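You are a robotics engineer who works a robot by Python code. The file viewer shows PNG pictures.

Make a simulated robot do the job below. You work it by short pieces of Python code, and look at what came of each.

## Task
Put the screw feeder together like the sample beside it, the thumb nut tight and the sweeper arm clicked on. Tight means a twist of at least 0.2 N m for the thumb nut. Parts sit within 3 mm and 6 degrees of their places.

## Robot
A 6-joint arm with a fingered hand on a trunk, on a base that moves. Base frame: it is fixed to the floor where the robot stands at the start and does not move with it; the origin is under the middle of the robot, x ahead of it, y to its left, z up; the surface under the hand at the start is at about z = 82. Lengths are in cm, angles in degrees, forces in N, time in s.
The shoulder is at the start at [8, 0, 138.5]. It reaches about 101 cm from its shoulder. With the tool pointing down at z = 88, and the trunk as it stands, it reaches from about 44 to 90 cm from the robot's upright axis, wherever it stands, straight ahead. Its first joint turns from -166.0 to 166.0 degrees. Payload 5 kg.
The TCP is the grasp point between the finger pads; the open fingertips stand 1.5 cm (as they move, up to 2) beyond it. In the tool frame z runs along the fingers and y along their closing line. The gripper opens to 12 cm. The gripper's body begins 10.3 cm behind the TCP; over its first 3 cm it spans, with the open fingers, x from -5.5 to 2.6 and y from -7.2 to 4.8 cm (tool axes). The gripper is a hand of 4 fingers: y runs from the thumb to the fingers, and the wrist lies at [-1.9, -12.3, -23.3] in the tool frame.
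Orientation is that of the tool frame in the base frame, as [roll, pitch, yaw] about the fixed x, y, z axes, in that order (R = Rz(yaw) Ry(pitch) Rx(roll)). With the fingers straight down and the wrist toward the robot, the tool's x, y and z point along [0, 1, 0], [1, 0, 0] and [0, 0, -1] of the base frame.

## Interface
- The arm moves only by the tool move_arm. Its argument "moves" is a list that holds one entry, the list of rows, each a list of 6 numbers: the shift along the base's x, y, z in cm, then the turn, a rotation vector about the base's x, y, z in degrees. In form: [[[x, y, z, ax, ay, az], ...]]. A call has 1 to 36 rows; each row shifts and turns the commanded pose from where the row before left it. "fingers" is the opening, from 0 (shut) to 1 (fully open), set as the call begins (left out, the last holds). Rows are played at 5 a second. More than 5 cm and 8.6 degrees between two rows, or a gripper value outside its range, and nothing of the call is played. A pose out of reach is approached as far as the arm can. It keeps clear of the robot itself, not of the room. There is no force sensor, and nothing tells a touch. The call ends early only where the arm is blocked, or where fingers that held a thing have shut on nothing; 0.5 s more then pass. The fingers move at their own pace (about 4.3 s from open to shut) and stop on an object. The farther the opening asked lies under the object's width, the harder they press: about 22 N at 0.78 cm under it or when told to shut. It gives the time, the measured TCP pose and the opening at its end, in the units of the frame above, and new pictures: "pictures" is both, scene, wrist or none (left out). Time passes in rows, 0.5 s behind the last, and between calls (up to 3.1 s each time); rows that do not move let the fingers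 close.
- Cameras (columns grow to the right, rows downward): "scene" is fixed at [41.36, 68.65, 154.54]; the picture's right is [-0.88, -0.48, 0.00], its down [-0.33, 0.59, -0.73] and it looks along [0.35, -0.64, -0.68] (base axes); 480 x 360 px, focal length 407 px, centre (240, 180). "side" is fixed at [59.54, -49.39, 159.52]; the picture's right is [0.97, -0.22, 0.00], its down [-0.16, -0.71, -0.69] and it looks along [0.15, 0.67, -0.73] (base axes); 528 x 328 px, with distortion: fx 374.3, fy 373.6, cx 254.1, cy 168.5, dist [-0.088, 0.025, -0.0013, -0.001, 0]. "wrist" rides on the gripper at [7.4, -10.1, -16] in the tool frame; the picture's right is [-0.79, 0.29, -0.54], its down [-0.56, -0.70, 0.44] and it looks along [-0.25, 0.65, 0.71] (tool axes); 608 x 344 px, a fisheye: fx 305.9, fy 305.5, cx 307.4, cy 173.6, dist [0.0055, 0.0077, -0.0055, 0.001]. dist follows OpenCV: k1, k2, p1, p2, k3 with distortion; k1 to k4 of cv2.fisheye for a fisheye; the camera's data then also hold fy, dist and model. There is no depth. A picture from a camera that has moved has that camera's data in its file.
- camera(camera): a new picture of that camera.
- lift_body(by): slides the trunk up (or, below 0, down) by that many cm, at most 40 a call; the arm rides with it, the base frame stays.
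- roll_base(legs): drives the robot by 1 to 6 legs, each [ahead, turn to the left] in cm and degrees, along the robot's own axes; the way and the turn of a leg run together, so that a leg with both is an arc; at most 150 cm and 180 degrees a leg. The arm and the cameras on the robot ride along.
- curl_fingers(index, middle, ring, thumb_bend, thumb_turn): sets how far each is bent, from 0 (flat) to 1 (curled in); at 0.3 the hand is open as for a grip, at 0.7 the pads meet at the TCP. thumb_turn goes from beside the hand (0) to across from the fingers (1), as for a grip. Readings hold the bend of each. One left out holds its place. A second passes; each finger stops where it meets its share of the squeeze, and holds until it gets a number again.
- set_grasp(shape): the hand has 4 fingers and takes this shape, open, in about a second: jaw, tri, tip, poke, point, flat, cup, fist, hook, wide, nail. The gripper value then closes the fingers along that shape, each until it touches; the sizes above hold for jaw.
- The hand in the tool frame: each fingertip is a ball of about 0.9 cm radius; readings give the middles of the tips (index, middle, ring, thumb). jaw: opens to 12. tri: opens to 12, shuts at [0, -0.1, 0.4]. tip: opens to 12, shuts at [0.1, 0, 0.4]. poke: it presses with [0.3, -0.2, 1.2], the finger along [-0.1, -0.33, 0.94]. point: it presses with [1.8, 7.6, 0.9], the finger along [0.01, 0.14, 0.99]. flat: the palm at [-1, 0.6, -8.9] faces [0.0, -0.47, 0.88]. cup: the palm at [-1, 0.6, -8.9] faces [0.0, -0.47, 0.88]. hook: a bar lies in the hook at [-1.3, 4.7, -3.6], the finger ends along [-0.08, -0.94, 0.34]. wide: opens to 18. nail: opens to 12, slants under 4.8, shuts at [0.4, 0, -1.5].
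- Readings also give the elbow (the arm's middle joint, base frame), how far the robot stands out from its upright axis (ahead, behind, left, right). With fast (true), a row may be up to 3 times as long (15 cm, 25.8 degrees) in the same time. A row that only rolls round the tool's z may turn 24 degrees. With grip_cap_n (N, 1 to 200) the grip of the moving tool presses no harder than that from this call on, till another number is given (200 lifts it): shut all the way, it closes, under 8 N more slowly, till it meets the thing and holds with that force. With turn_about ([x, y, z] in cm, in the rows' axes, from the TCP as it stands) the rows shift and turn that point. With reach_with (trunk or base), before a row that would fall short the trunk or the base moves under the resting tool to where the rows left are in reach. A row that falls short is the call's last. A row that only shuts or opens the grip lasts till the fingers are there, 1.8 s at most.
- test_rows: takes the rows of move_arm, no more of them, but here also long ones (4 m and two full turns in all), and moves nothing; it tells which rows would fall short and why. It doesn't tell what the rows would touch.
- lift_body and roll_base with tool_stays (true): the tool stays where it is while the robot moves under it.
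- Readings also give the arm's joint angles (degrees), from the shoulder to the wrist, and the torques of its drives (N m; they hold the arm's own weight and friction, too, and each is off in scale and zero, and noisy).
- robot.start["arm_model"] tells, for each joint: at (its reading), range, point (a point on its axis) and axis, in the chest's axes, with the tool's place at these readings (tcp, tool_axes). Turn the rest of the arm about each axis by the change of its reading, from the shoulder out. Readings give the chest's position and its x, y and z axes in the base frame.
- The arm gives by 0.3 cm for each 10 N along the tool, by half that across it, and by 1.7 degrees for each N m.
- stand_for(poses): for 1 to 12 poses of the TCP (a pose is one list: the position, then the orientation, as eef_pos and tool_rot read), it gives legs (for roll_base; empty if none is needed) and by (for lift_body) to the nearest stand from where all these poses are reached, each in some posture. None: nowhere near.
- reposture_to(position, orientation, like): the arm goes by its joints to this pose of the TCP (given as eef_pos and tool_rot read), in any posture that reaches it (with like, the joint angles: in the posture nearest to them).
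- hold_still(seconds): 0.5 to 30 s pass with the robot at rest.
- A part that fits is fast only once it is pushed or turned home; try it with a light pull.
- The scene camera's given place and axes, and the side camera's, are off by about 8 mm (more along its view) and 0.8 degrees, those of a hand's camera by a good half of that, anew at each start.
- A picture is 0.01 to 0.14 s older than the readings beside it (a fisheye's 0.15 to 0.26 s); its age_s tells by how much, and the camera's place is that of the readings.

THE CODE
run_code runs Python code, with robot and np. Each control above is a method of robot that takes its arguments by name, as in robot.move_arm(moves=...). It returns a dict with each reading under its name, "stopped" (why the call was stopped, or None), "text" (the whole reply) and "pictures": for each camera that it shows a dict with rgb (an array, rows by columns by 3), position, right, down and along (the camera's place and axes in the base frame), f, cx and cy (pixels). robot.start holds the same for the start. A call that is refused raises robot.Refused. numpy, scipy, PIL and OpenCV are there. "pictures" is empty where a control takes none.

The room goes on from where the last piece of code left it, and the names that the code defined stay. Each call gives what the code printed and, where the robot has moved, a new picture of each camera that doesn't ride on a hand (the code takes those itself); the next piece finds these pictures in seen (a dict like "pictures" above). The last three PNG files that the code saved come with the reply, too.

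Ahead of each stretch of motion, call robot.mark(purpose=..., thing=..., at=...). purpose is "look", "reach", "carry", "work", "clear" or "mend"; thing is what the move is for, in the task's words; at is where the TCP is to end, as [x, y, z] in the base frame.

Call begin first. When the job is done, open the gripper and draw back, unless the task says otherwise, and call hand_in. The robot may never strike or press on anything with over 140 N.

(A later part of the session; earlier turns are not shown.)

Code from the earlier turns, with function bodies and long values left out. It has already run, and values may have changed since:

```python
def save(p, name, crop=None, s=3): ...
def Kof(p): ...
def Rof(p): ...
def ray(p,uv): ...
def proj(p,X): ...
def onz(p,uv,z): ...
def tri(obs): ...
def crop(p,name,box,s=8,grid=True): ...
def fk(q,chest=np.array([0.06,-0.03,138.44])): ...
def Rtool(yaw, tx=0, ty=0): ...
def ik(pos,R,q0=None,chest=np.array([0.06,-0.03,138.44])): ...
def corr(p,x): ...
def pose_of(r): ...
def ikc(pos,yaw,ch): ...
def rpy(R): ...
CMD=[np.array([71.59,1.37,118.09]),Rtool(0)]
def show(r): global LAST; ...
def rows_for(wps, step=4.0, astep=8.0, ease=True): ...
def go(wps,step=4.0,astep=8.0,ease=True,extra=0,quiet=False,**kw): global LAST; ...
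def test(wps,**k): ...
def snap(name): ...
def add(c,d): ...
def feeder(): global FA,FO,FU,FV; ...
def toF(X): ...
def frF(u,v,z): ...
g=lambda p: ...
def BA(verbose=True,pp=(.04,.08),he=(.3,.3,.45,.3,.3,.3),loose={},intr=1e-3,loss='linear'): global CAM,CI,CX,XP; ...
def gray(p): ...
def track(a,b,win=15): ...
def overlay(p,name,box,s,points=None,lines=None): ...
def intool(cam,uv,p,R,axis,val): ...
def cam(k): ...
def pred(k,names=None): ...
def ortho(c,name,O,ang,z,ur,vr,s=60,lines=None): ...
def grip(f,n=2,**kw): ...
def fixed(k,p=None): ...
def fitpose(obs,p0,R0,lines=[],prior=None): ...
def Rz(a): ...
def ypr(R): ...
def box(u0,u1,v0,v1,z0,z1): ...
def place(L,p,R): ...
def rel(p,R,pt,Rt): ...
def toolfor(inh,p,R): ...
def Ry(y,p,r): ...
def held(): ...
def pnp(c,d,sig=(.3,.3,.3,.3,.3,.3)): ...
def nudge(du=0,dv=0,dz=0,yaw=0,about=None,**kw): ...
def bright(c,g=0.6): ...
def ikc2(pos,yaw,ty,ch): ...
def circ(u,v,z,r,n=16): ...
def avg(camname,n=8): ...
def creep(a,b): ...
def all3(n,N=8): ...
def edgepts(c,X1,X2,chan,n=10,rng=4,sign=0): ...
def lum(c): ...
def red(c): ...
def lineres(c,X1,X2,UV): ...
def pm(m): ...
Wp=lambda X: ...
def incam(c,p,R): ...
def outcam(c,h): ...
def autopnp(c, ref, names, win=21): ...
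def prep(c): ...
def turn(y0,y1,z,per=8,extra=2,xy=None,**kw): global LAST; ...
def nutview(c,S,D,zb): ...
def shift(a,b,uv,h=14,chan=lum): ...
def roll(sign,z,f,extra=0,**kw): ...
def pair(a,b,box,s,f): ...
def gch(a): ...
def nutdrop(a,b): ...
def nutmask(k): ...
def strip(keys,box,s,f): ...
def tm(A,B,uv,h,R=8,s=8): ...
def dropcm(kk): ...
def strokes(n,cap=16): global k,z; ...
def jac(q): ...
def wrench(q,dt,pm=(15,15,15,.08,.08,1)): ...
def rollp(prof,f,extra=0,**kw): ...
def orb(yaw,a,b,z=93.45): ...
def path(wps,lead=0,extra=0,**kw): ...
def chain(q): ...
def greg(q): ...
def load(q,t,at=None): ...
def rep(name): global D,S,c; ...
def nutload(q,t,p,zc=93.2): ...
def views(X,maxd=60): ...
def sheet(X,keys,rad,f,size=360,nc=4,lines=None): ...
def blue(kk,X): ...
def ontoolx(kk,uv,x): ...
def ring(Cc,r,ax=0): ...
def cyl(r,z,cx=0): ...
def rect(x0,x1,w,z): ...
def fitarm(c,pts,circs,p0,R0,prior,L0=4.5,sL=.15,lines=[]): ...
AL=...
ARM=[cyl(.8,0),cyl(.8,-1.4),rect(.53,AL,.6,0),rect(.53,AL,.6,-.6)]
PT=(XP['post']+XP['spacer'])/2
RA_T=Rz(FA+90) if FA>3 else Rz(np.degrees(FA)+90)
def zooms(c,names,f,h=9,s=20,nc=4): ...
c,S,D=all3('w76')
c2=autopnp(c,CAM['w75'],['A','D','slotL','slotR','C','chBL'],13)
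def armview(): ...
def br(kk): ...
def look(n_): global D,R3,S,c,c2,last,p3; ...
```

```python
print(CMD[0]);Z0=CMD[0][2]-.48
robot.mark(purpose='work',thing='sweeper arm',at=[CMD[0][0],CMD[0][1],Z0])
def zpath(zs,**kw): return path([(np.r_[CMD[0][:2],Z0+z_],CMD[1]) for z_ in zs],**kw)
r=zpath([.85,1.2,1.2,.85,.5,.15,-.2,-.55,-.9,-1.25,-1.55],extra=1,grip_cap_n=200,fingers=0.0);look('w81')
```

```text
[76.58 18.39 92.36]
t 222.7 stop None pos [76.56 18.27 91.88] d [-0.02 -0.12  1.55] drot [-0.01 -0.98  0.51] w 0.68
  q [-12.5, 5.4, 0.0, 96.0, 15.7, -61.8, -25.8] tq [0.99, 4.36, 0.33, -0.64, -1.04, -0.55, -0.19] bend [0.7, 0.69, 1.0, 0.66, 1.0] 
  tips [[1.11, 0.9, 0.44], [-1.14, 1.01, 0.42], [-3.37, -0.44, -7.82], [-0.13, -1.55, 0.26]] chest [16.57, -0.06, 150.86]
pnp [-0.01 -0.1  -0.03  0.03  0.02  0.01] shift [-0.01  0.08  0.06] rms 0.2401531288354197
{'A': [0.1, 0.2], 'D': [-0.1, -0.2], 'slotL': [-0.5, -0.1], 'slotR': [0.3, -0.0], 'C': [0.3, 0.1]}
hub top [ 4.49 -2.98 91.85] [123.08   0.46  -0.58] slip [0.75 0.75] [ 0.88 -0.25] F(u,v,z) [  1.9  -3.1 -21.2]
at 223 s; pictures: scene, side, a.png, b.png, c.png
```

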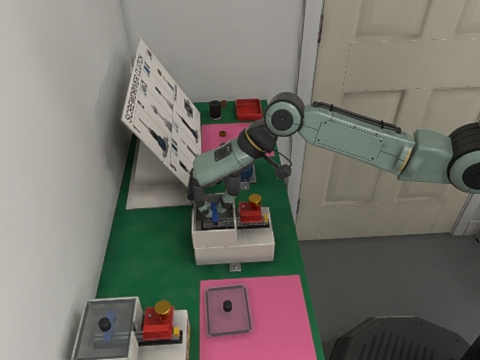

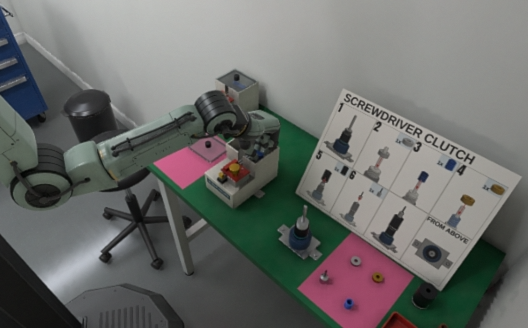

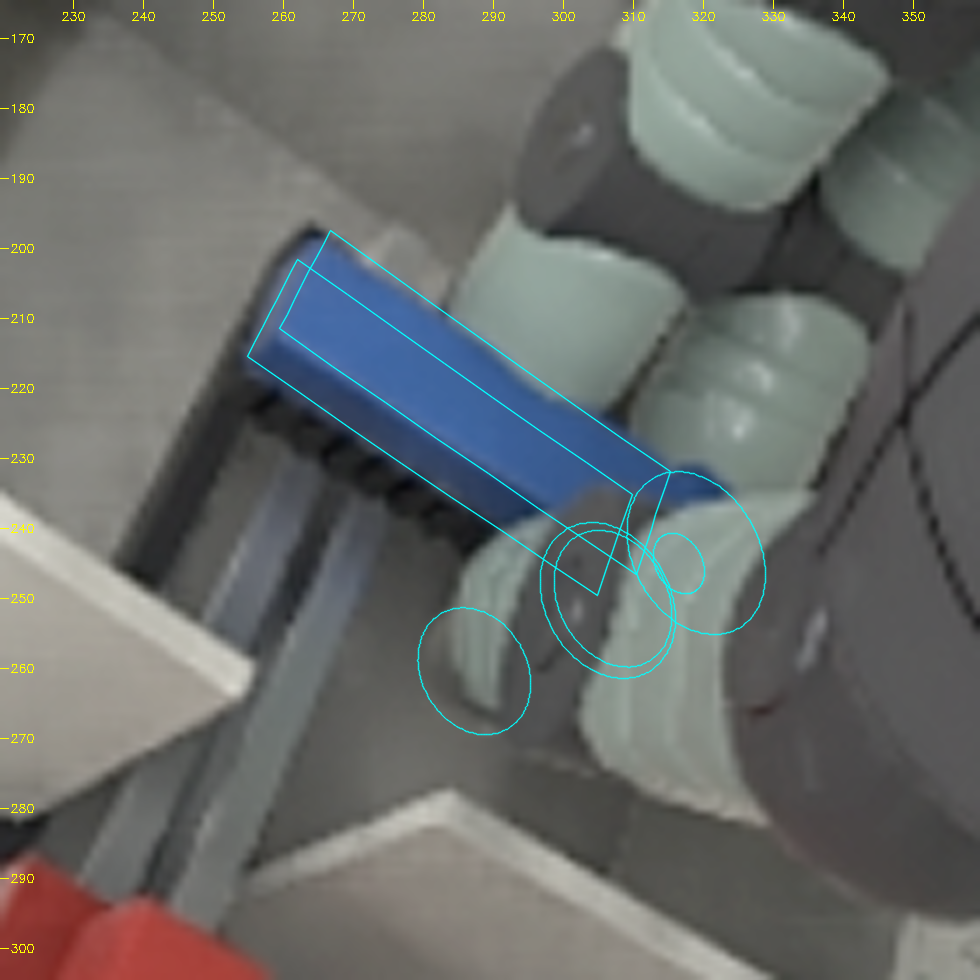

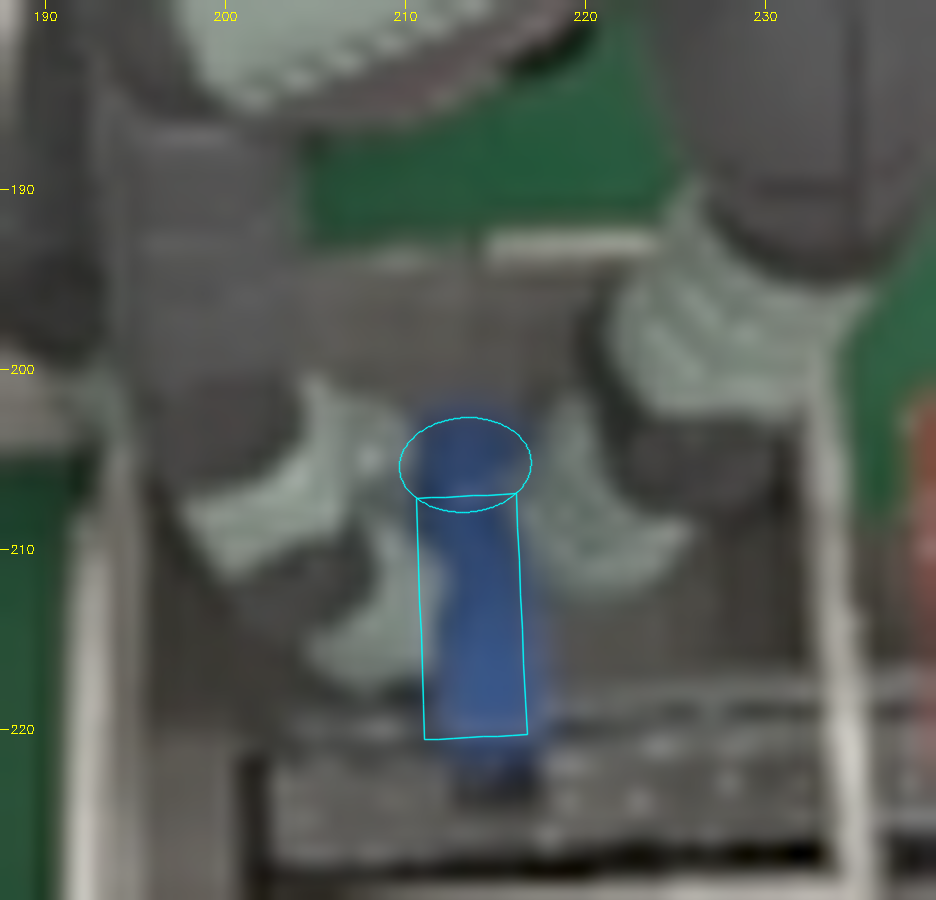

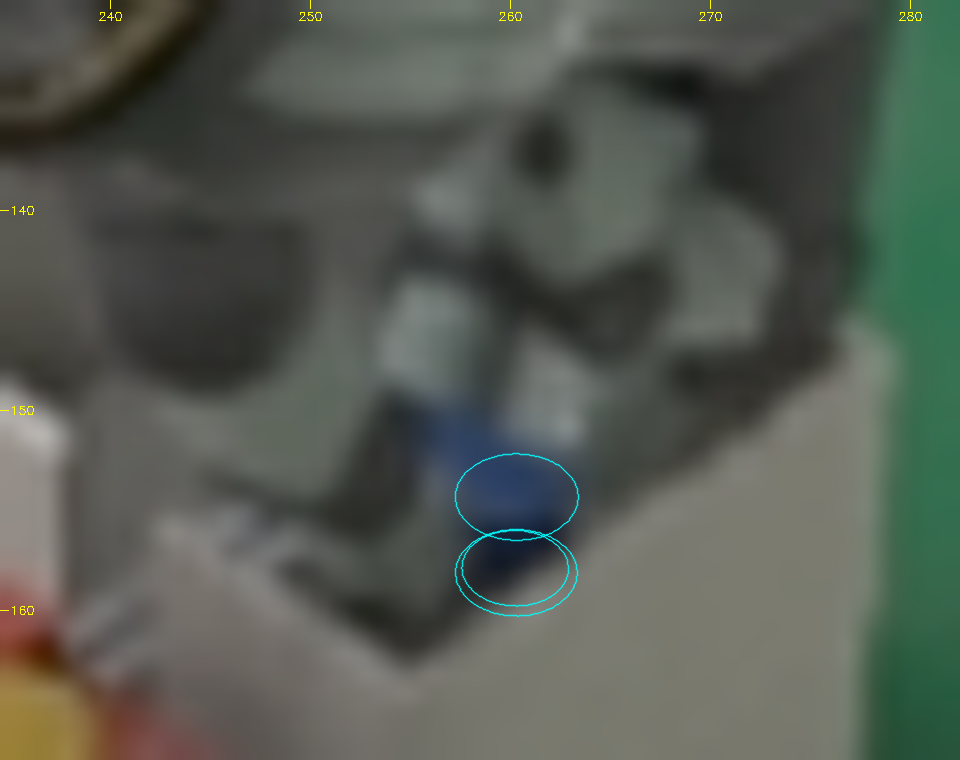

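```python
SS={'w81':(S,D)}
hub=np.r_[PT[:2],92]
r=nudge(0,.08,-.65,yaw=-2,about=hub,step=.25,extra=1);look('w82');SS['w82']=(S,D)
def brr(c): return c['rgb'][...,2]*1.-c['rgb'][...,0]
def smove(a,b):
    (S1,D1),(S2,D2)=SS[a],SS[b]
    print('scene tip',tm(lum(S1),lum(S2),(215,223),4,4,20),tm(brr(S1),brr(S2),(215,221),5,4,20),'hub',tm(brr(S1),brr(S2),(214,202),3,4,20),'side hub',tm(brr(D1),brr(D2),(260,154),5,4,20))
smove('w81','w82')
```

```text
t 223.8 stop None pos [76.7  18.37 91.68] d [ 0.12 -0.11  2.  ] drot [ 0.27 -1.85  0.24] w 0.75
  q [-13.2, 4.8, 0.0, 96.1, 13.9, -59.7, -23.0] tq [-0.39, -0.66, 0.95, -4.92, -1.42, -1.92, -0.1] bend [0.7, 0.7, 1.0, 0.66, 1.0] 
  tips [[1.08, 0.8, 0.45], [-1.14, 1.01, 0.42], [-3.37, -0.44, -7.82], [-0.13, -1.55, 0.26]] chest [16.38, -0.23, 151.0]
pnp [ 0.04  0.06 -0.09  0.15 -0.14 -0.36] shift [-0.06 -0.09  0.05] rms 0.513338253310374
{'A': [-1.0, -0.6], 'D': [-0.2, 0.7], 'slotL': [0.4, 0.1], 'slotR': [0.6, -0.0], 'C': [-0.0, -0.5]}
hub top [ 4.52 -2.99 91.73] [121.21   0.79  -1.49] slip [1.25 1.75] [ 1.5  -0.25] F(u,v,z) [  2.9  -1.3 -30.5]
scene tip [-0.05 -0.05] [0.05 0.05] hub [0.05 0.1 ] side hub [-0.15  0.  ]
at 224 s; pictures: scene, side, a.png, b.png, c.png
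```

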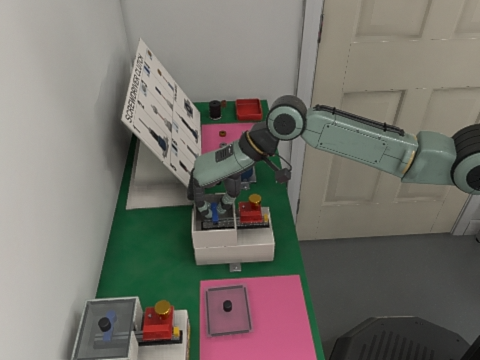

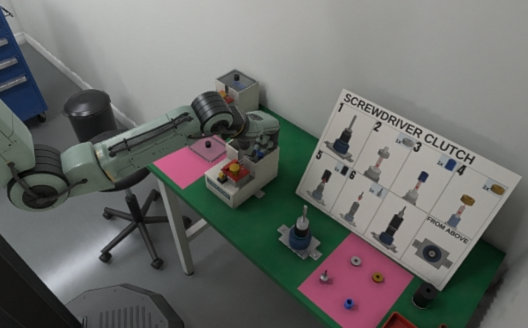

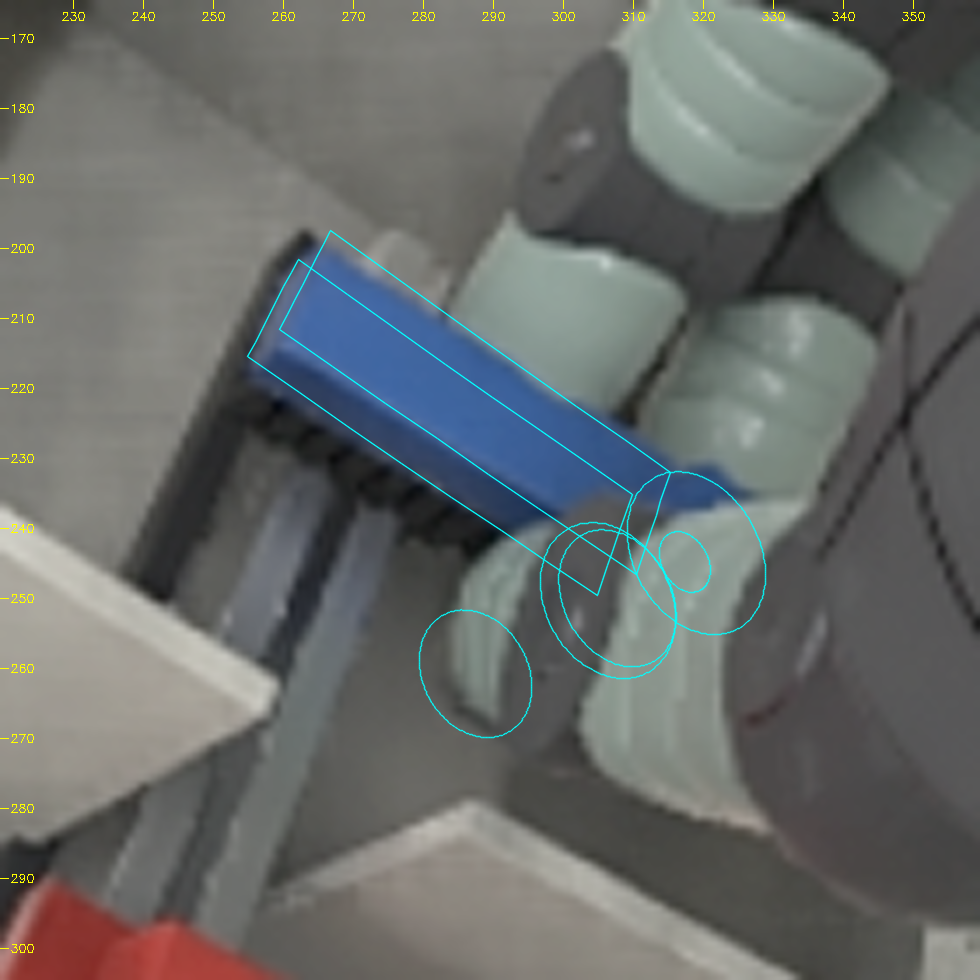

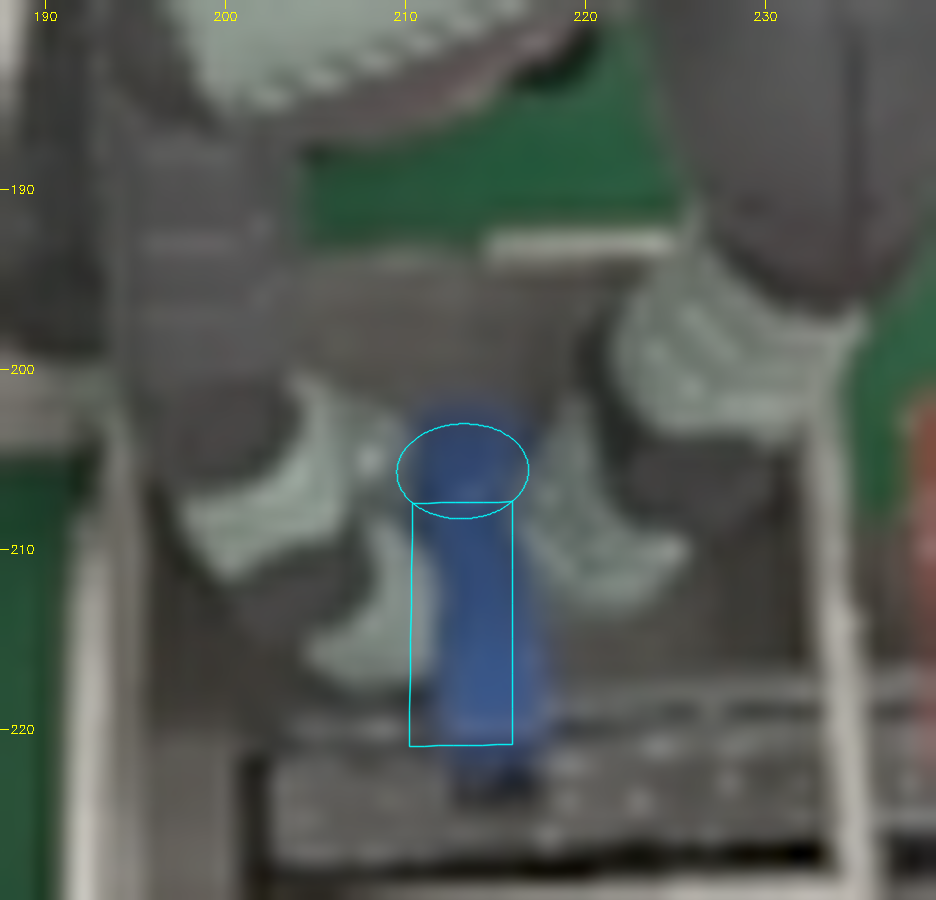

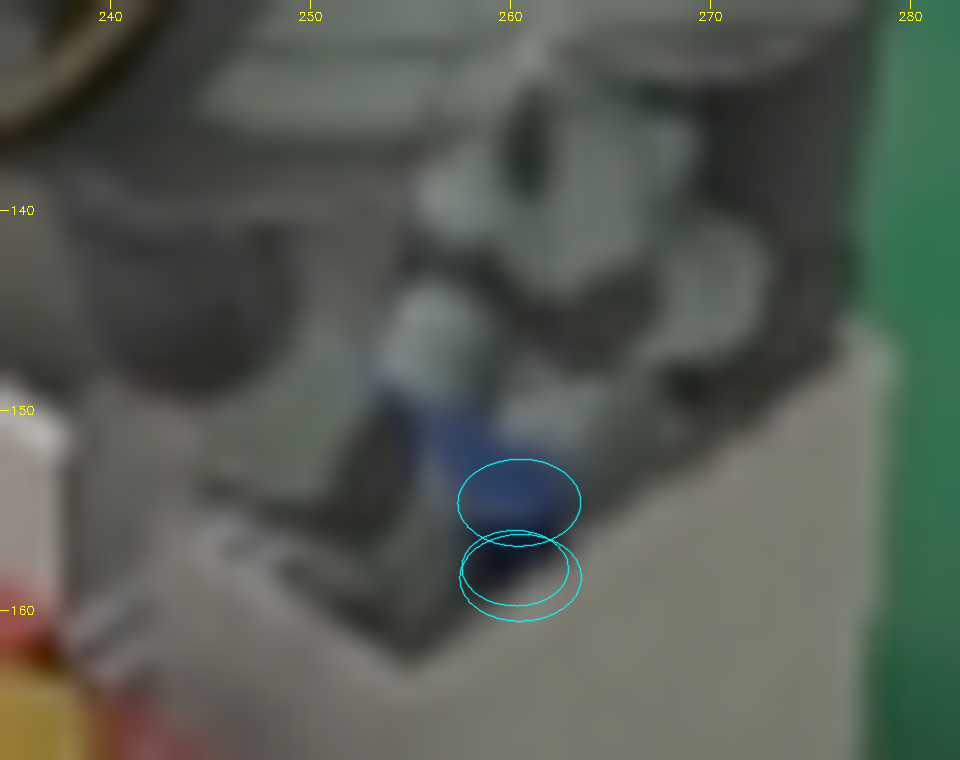

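```python
r=nudge(0,-.03,Z0+.15-CMD[0][2],step=.5,extra=2);look('w83');SS['w83']=(S,D);smove('w81','w83')
```

```text
t 225.5 stop None pos [76.63 18.35 91.92] d [ 0.03 -0.1  -0.11] drot [-0.06 -0.4   0.3 ] w 0.62
  q [-13.1, 5.0, 0.0, 97.2, 13.8, -62.3, -22.5] tq [-0.35, 16.43, 0.89, 10.67, 0.66, 1.37, 0.16] bend [0.7, 0.69, 1.0, 0.66, 1.0] 
  tips [[1.08, 0.8, 0.45], [-1.14, 1.01, 0.42], [-3.37, -0.44, -7.82], [-0.13, -1.55, 0.26]] chest [17.01, 0.02, 150.97]
pnp [ 0.01  0.01  0.08 -0.03  0.05  0.08] shift [ 0.06 -0.   -0.06] rms 0.2671091864219484
{'A': [0.3, 0.1], 'D': [0.1, 0.1], 'slotL': [0.3, -0.3], 'slotR': [-0.6, 0.1], 'C': [-0.0, -0.0]}
hub top [ 4.45 -2.95 91.9 ] [120.79   0.14   0.01] slip [0.12 3.12] [0.12 1.25] F(u,v,z) [-2.  -0.3  4.9]
scene tip [-0.05 -0.15] [-0.05 -0.05] hub [0.05 0.  ] side hub [0.15 0.15]
at 226 s; pictures: scene, side, a.png, b.png, c.png
```

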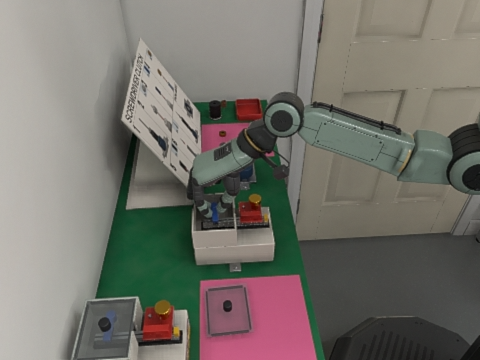

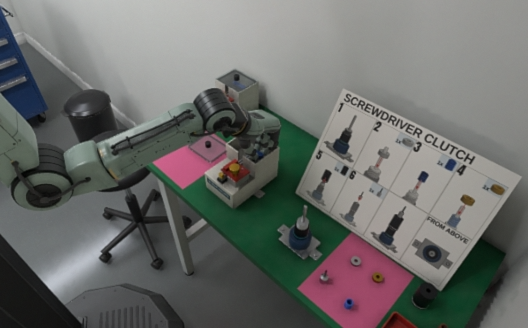

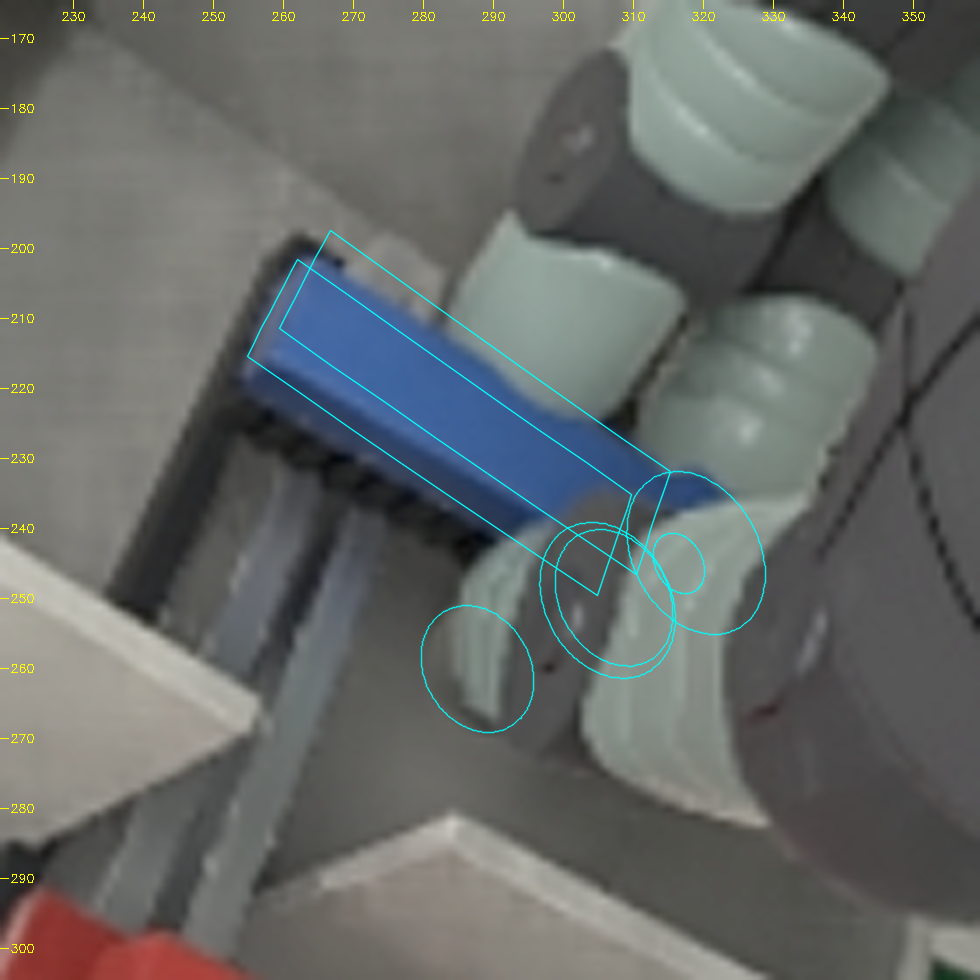

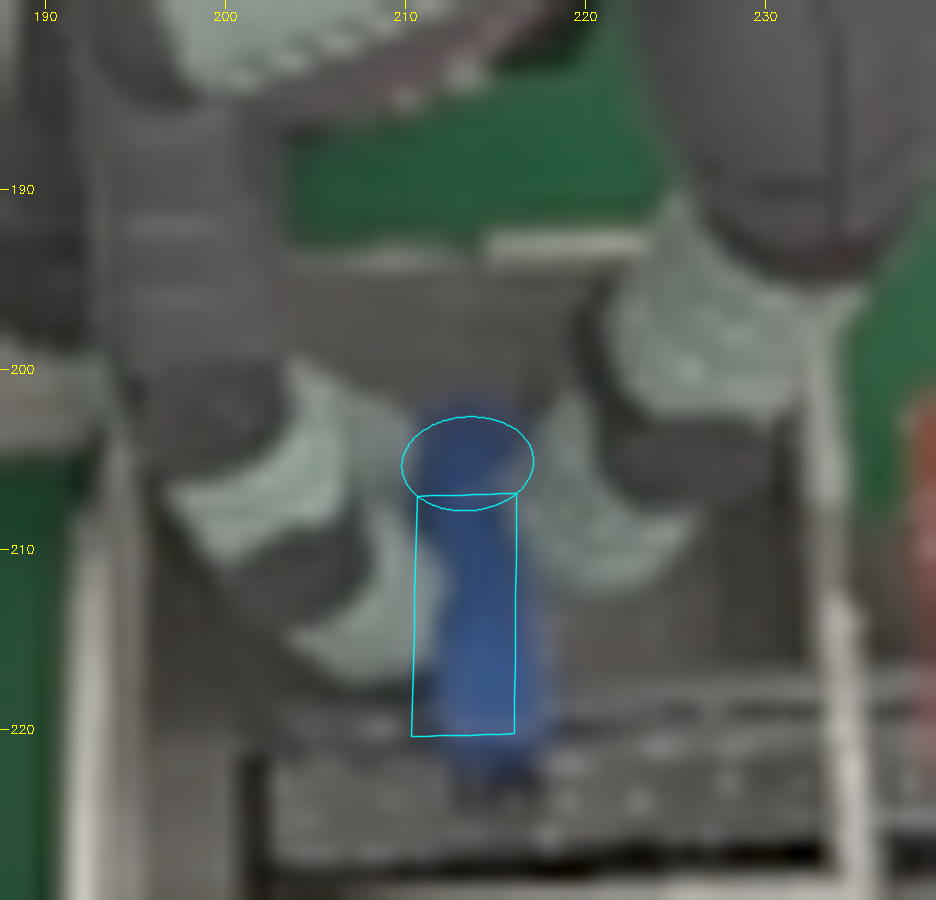

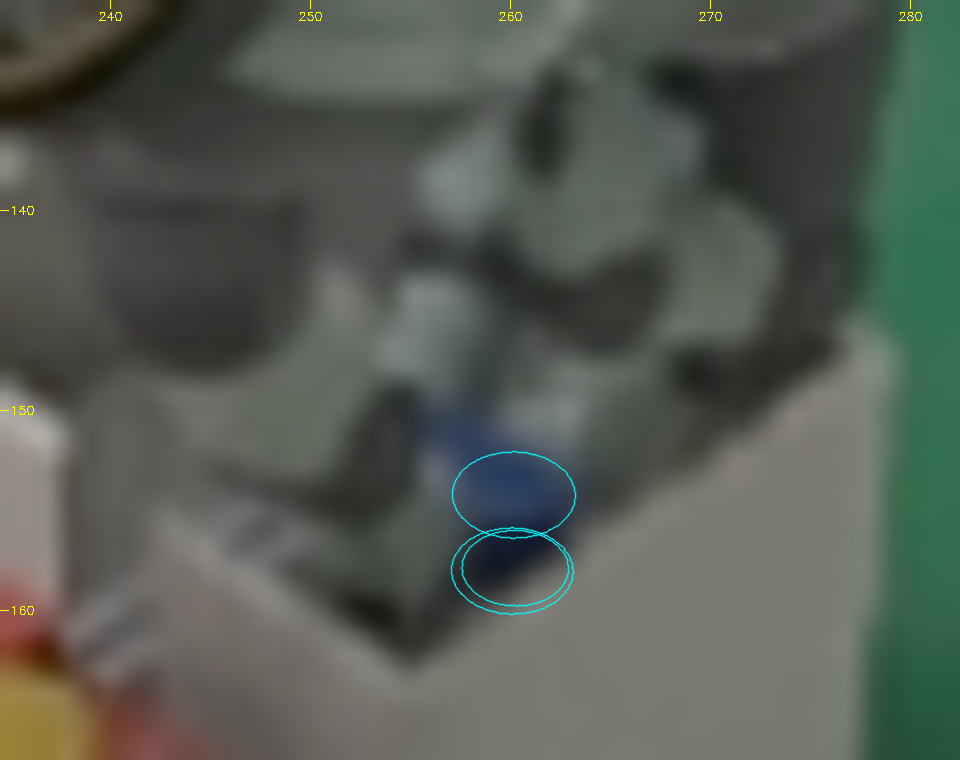

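```python
zooms(c2,['A','D','slotL','slotR','C','chBL'],'b.png');crop(bright(c,.6),'a.png',(240,185,335,260),14)
overlay(bright(c2,.6),'c.png',(240,185,335,260),14,None,place(ARM,np.r_[PT[:2],92.0],RA_T))
```

```text
at 226 s; pictures: b.png, a.png, c.png
```

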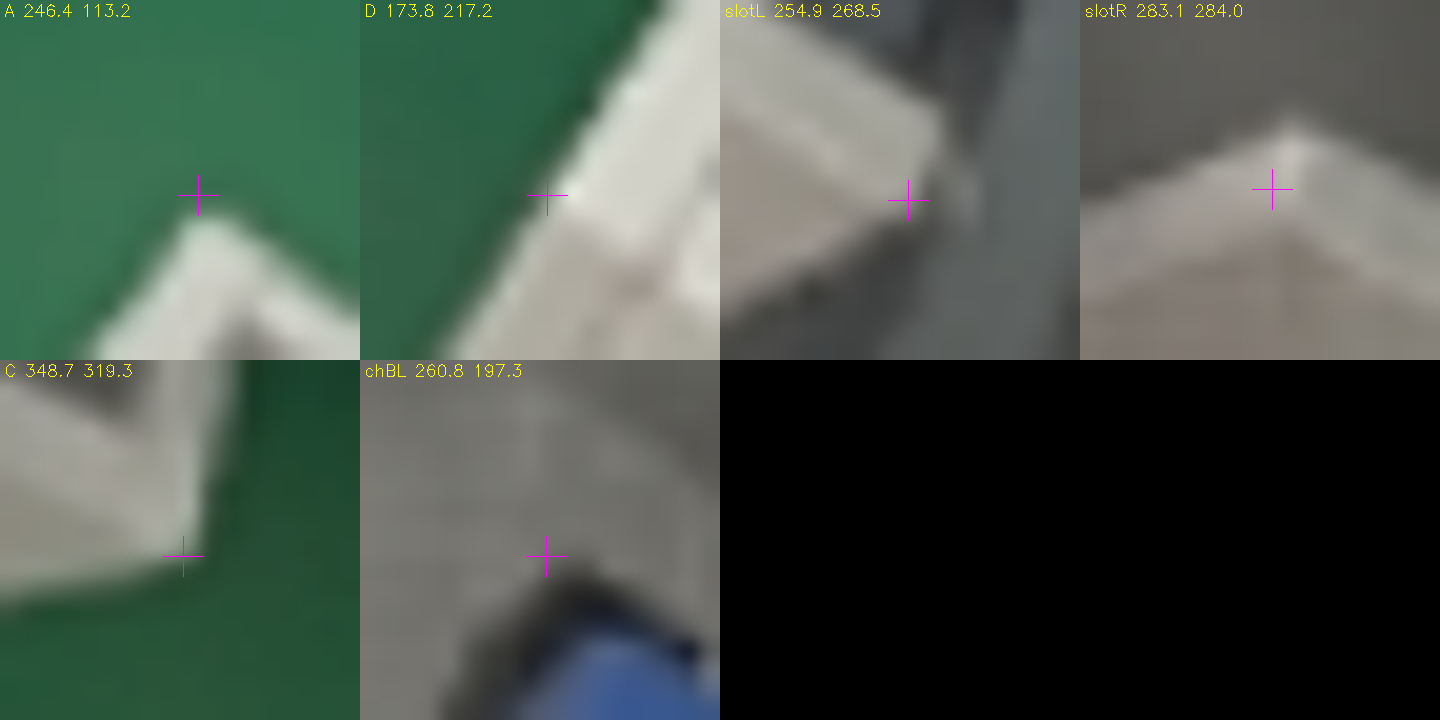

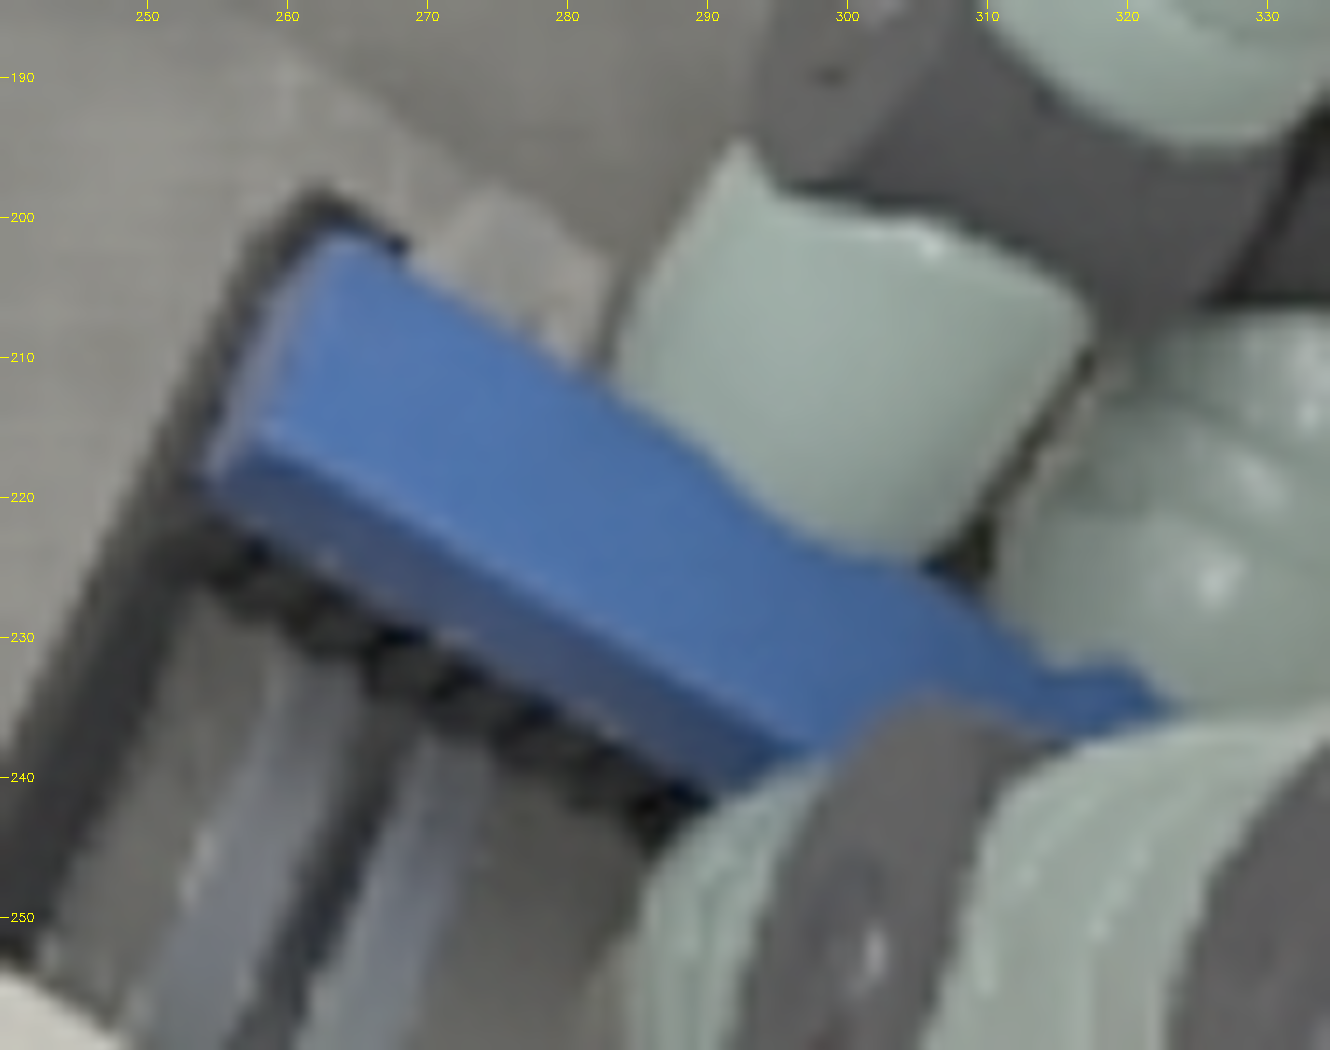

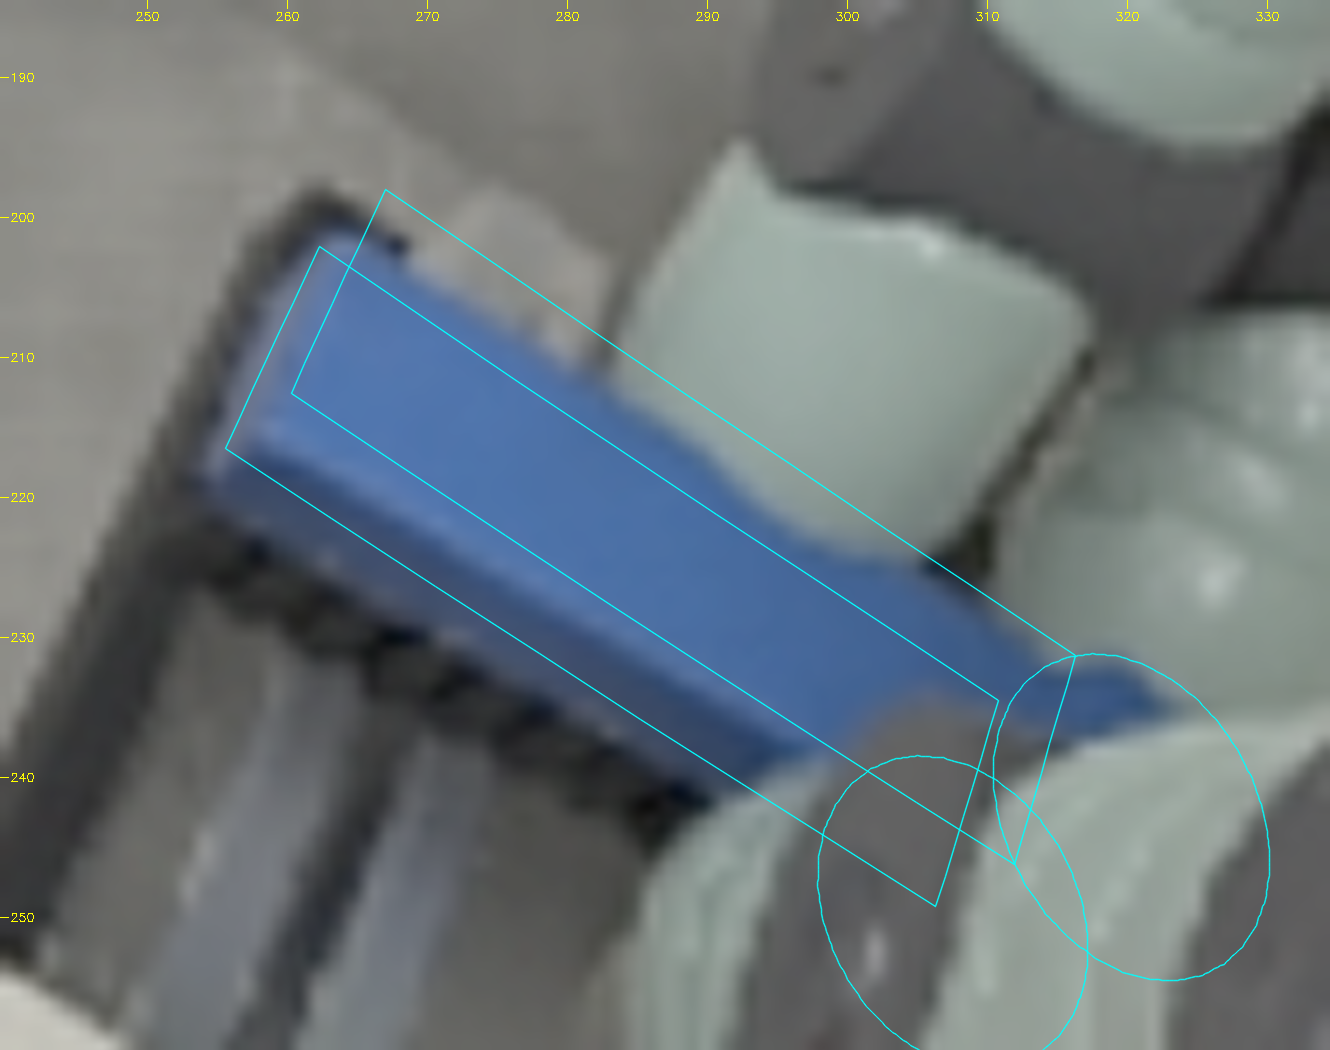

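```python
c3=pnp(c2,{'A':(246.6,113.5),'D':(173.7,217.4),'slotL':(254.9,268.7),'slotR':(283.4,285.3),'C':(349.1,319.7),'chBL':(261.9,197.5)},(.08,.08,.08,.15,.15,.15));CAM['w83']=c3
pf,Rf,_=fitarm(c3,[(('L',-.6,0),(264.3,200.3)),(('L',.6,0),(258,215.2)),(('L',.6,-.6),(253.3,219.2)),((.53,-.6,0),(314.5,232.2))],[],np.r_[PT[:2],91.95],RA_T,[.04,.04,.15,.01,.01,.2],AL,.03,[((.6,0),(296,238)),((.6,-.6),(290.5,241.3)),((-.6,0),(283,212.3))])
print(toF(pf),ypr(Rf),ypr(RA_T))
# sample frame
so=(XP['sC']+XP['sD'])/2;sv=(XP['sD']-XP['sC'])+(XP['sE']-XP['sF']);su=XP['sB']-XP['sF'];sa=(np.degrees(np.arctan2(sv[1],sv[0]))+np.degrees(np.arctan2(su[1],su[0]))+90)/2;print(sa)
SU=Rz(sa-90)[:,0];SV=Rz(sa)[:,0];sh=np.r_[(so+4.5*SU-2.98*SV)[:2],91.93]
SH=[np.array([XP['sB'],XP['sC'],XP['sD']])]
overlay(bright(cam('S'),.8),'a.png',(72,292,148,360),14,None,place(ARM[::2],sh,Rz(sa))+SH)
overlay(bright(cam('w30'),.8),'b.png',(40,0,190,120),8,None,place(ARM[::2],sh,Rz(sa))+SH)
V=views(XP['lidknob']);print(V)
crop(bright(cam('w14'),.8),'c.png',(70,170,225,330),7)
```

```text
pnp [ 0.   -0.01  0.04  0.03 -0.1  -0.02] shift [ 0.04  0.01 -0.02] rms 0.34522174455857835
res [ 0.2 -0.1  0.2  0.1  0.4 -0.1  0.4 -0.3  0.8  0.5 -0.2 -0.3  1.  -0.6
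 -0.3 -0.   0.2  0.6] L 4.459646114893081
[ 4.49 -2.94 91.86] [124.48   0.17   0.11] [122.59   0.     0.  ]
122.5355328687967
[(np.float64(25.8), 'w82', [49, 145]), (np.float64(26.2), 'w83', [52, 149]), (np.float64(26.3), 'w81', [56, 141]), (np.float64(26.4), 'w79', [56, 141]), (np.float64(26.5), 'w78', [57, 142]), (np.float64(26.9), 'w77', [57, 145]), (np.float64(27.0), 'w80', [57, 146]), (np.float64(27.7), 'w76', [58, 152]), (np.float64(29.7), 'w75', [65, 165]), (np.float64(30.9), 'w14', [155, 247]), (np.float64(30.9), 'w41', [83, 112]), (np.float64(40.2), 'w52', [329, 133]), (np.float64(40.2), 'w56', [331, 133]), (np.float64(40.4), 'w40', [326, 131]), (np.float64(40.4), 'w48', [329, 134]), (np.float64(40.4), 'w50', [330, 133]), (np.float64(40.4), 'w54', [331, 134]), (np.float64(40.5), 'w39', [325, 131]), (np.float64(40.5), 'w44', [329, 134]), (np.float64(40.5), 'w58', [329, 132]), (np.float64(40.6), 'w46', [329, 133]), (np.float64(41.3), 'w38', [320, 136])]
at 226 s; pictures: a.png, b.png, c.png
```

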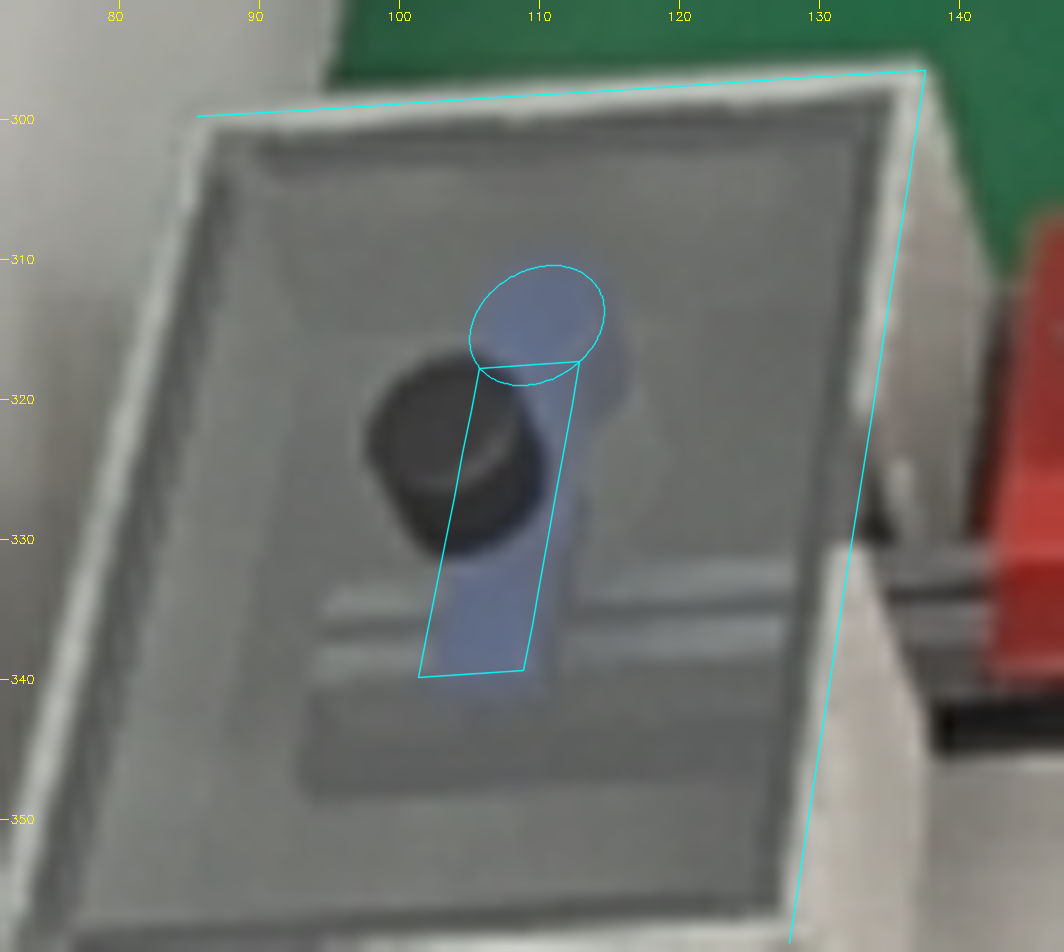

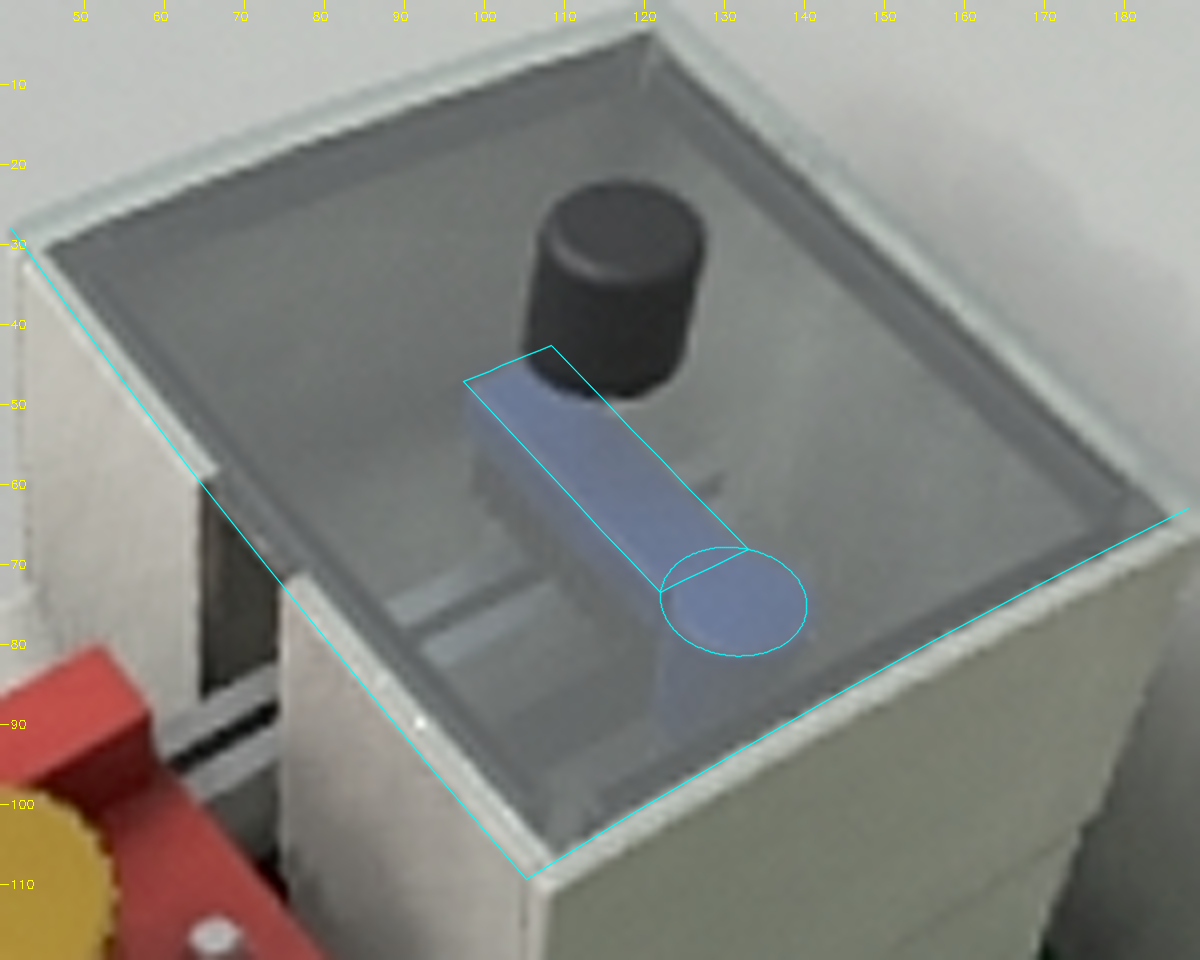

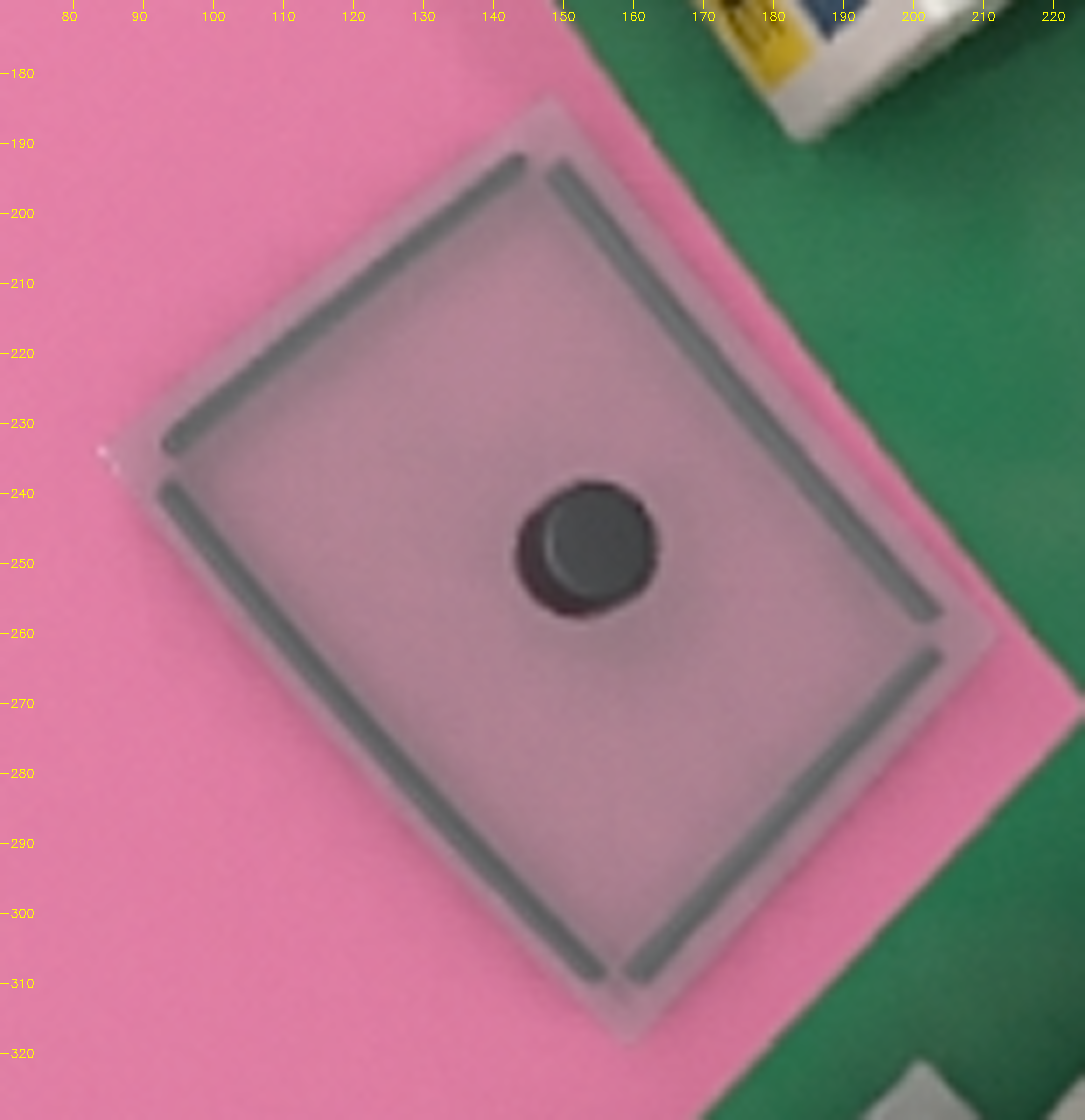

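```python
cw=cam('w14');K=np.array([onz(cw,uv,83.0) for uv in [(148.3,182.6),(212,260),(159.3,319.3),(83.5,234)]]);print([toF(k_) for k_ in K],np.linalg.norm(K-np.roll(K,1,0),axis=1))
RIM=np.array([onz(cw,uv,82.55) for uv in [(144,192.3),(149,193.7),(203,258),(203.3,262.6),(159.7,309.3),(155.2,309.3),(93,238.7),(93.7,233.6)]])
dv_=(K[0]-K[1])+(K[3]-K[2]);du_=(K[0]-K[3])+(K[1]-K[2]);LY=(np.degrees(np.arctan2(dv_[1],dv_[0]))-90+np.degrees(np.arctan2(du_[1],du_[0])))/2
LC=K.mean(0);print(LC,LY,XP['lidknob']);print(np.round((RIM-LC)@Rz(LY),2))
RL=Rtool(33.8+(LY-32.6)/2,-3.5,0);GL=np.r_[XP['lidknob'][:2]+[0,.1],84.40]+.2*RL[:,1]*[1,1,0];print(GL)
p0=CMD[0].copy()
wl=[(p0+[0,0,3.6],CMD[1]),(p0+[-2.2,3,5.2],CMD[1]),(np.array([68,28.5,95.5]),RL),(GL+[.4,-.5,6.5],RL),(GL+[0,0,3.2],RL)]
test(wl+[(GL,RL)])
```

```text
[array([ 6.67, 22.36, 83.  ]), array([ 7.17, 11.56, 83.  ]), array([-1.66, 11.02, 83.  ]), array([-2.24, 21.88, 83.  ])] [ 8.92 10.82  8.85 10.88]
[64.78 32.74 83.  ] 35.660192679215086 [64.85 32.79 84.39]
[[ 3.57  4.92 -0.45]
 [ 3.94  4.48 -0.45]
 [ 3.95 -4.6  -0.45]
 [ 3.6  -4.97 -0.45]
 [-3.59 -4.92 -0.45]
 [-3.93 -4.58 -0.45]
 [-3.9   4.54 -0.45]
 [-3.52  4.87 -0.45]]
[65.01 33.01 84.4 ]
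every row is in reach
fingertips at the last pose, as now bent (base frame): [[65.1, 34.3, 84.1], [66.6, 32.6, 84.1], [66.1, 29.6, 92.2], [63.8, 31.9, 84.1]]
at 226 s; pictures: scene, side
```

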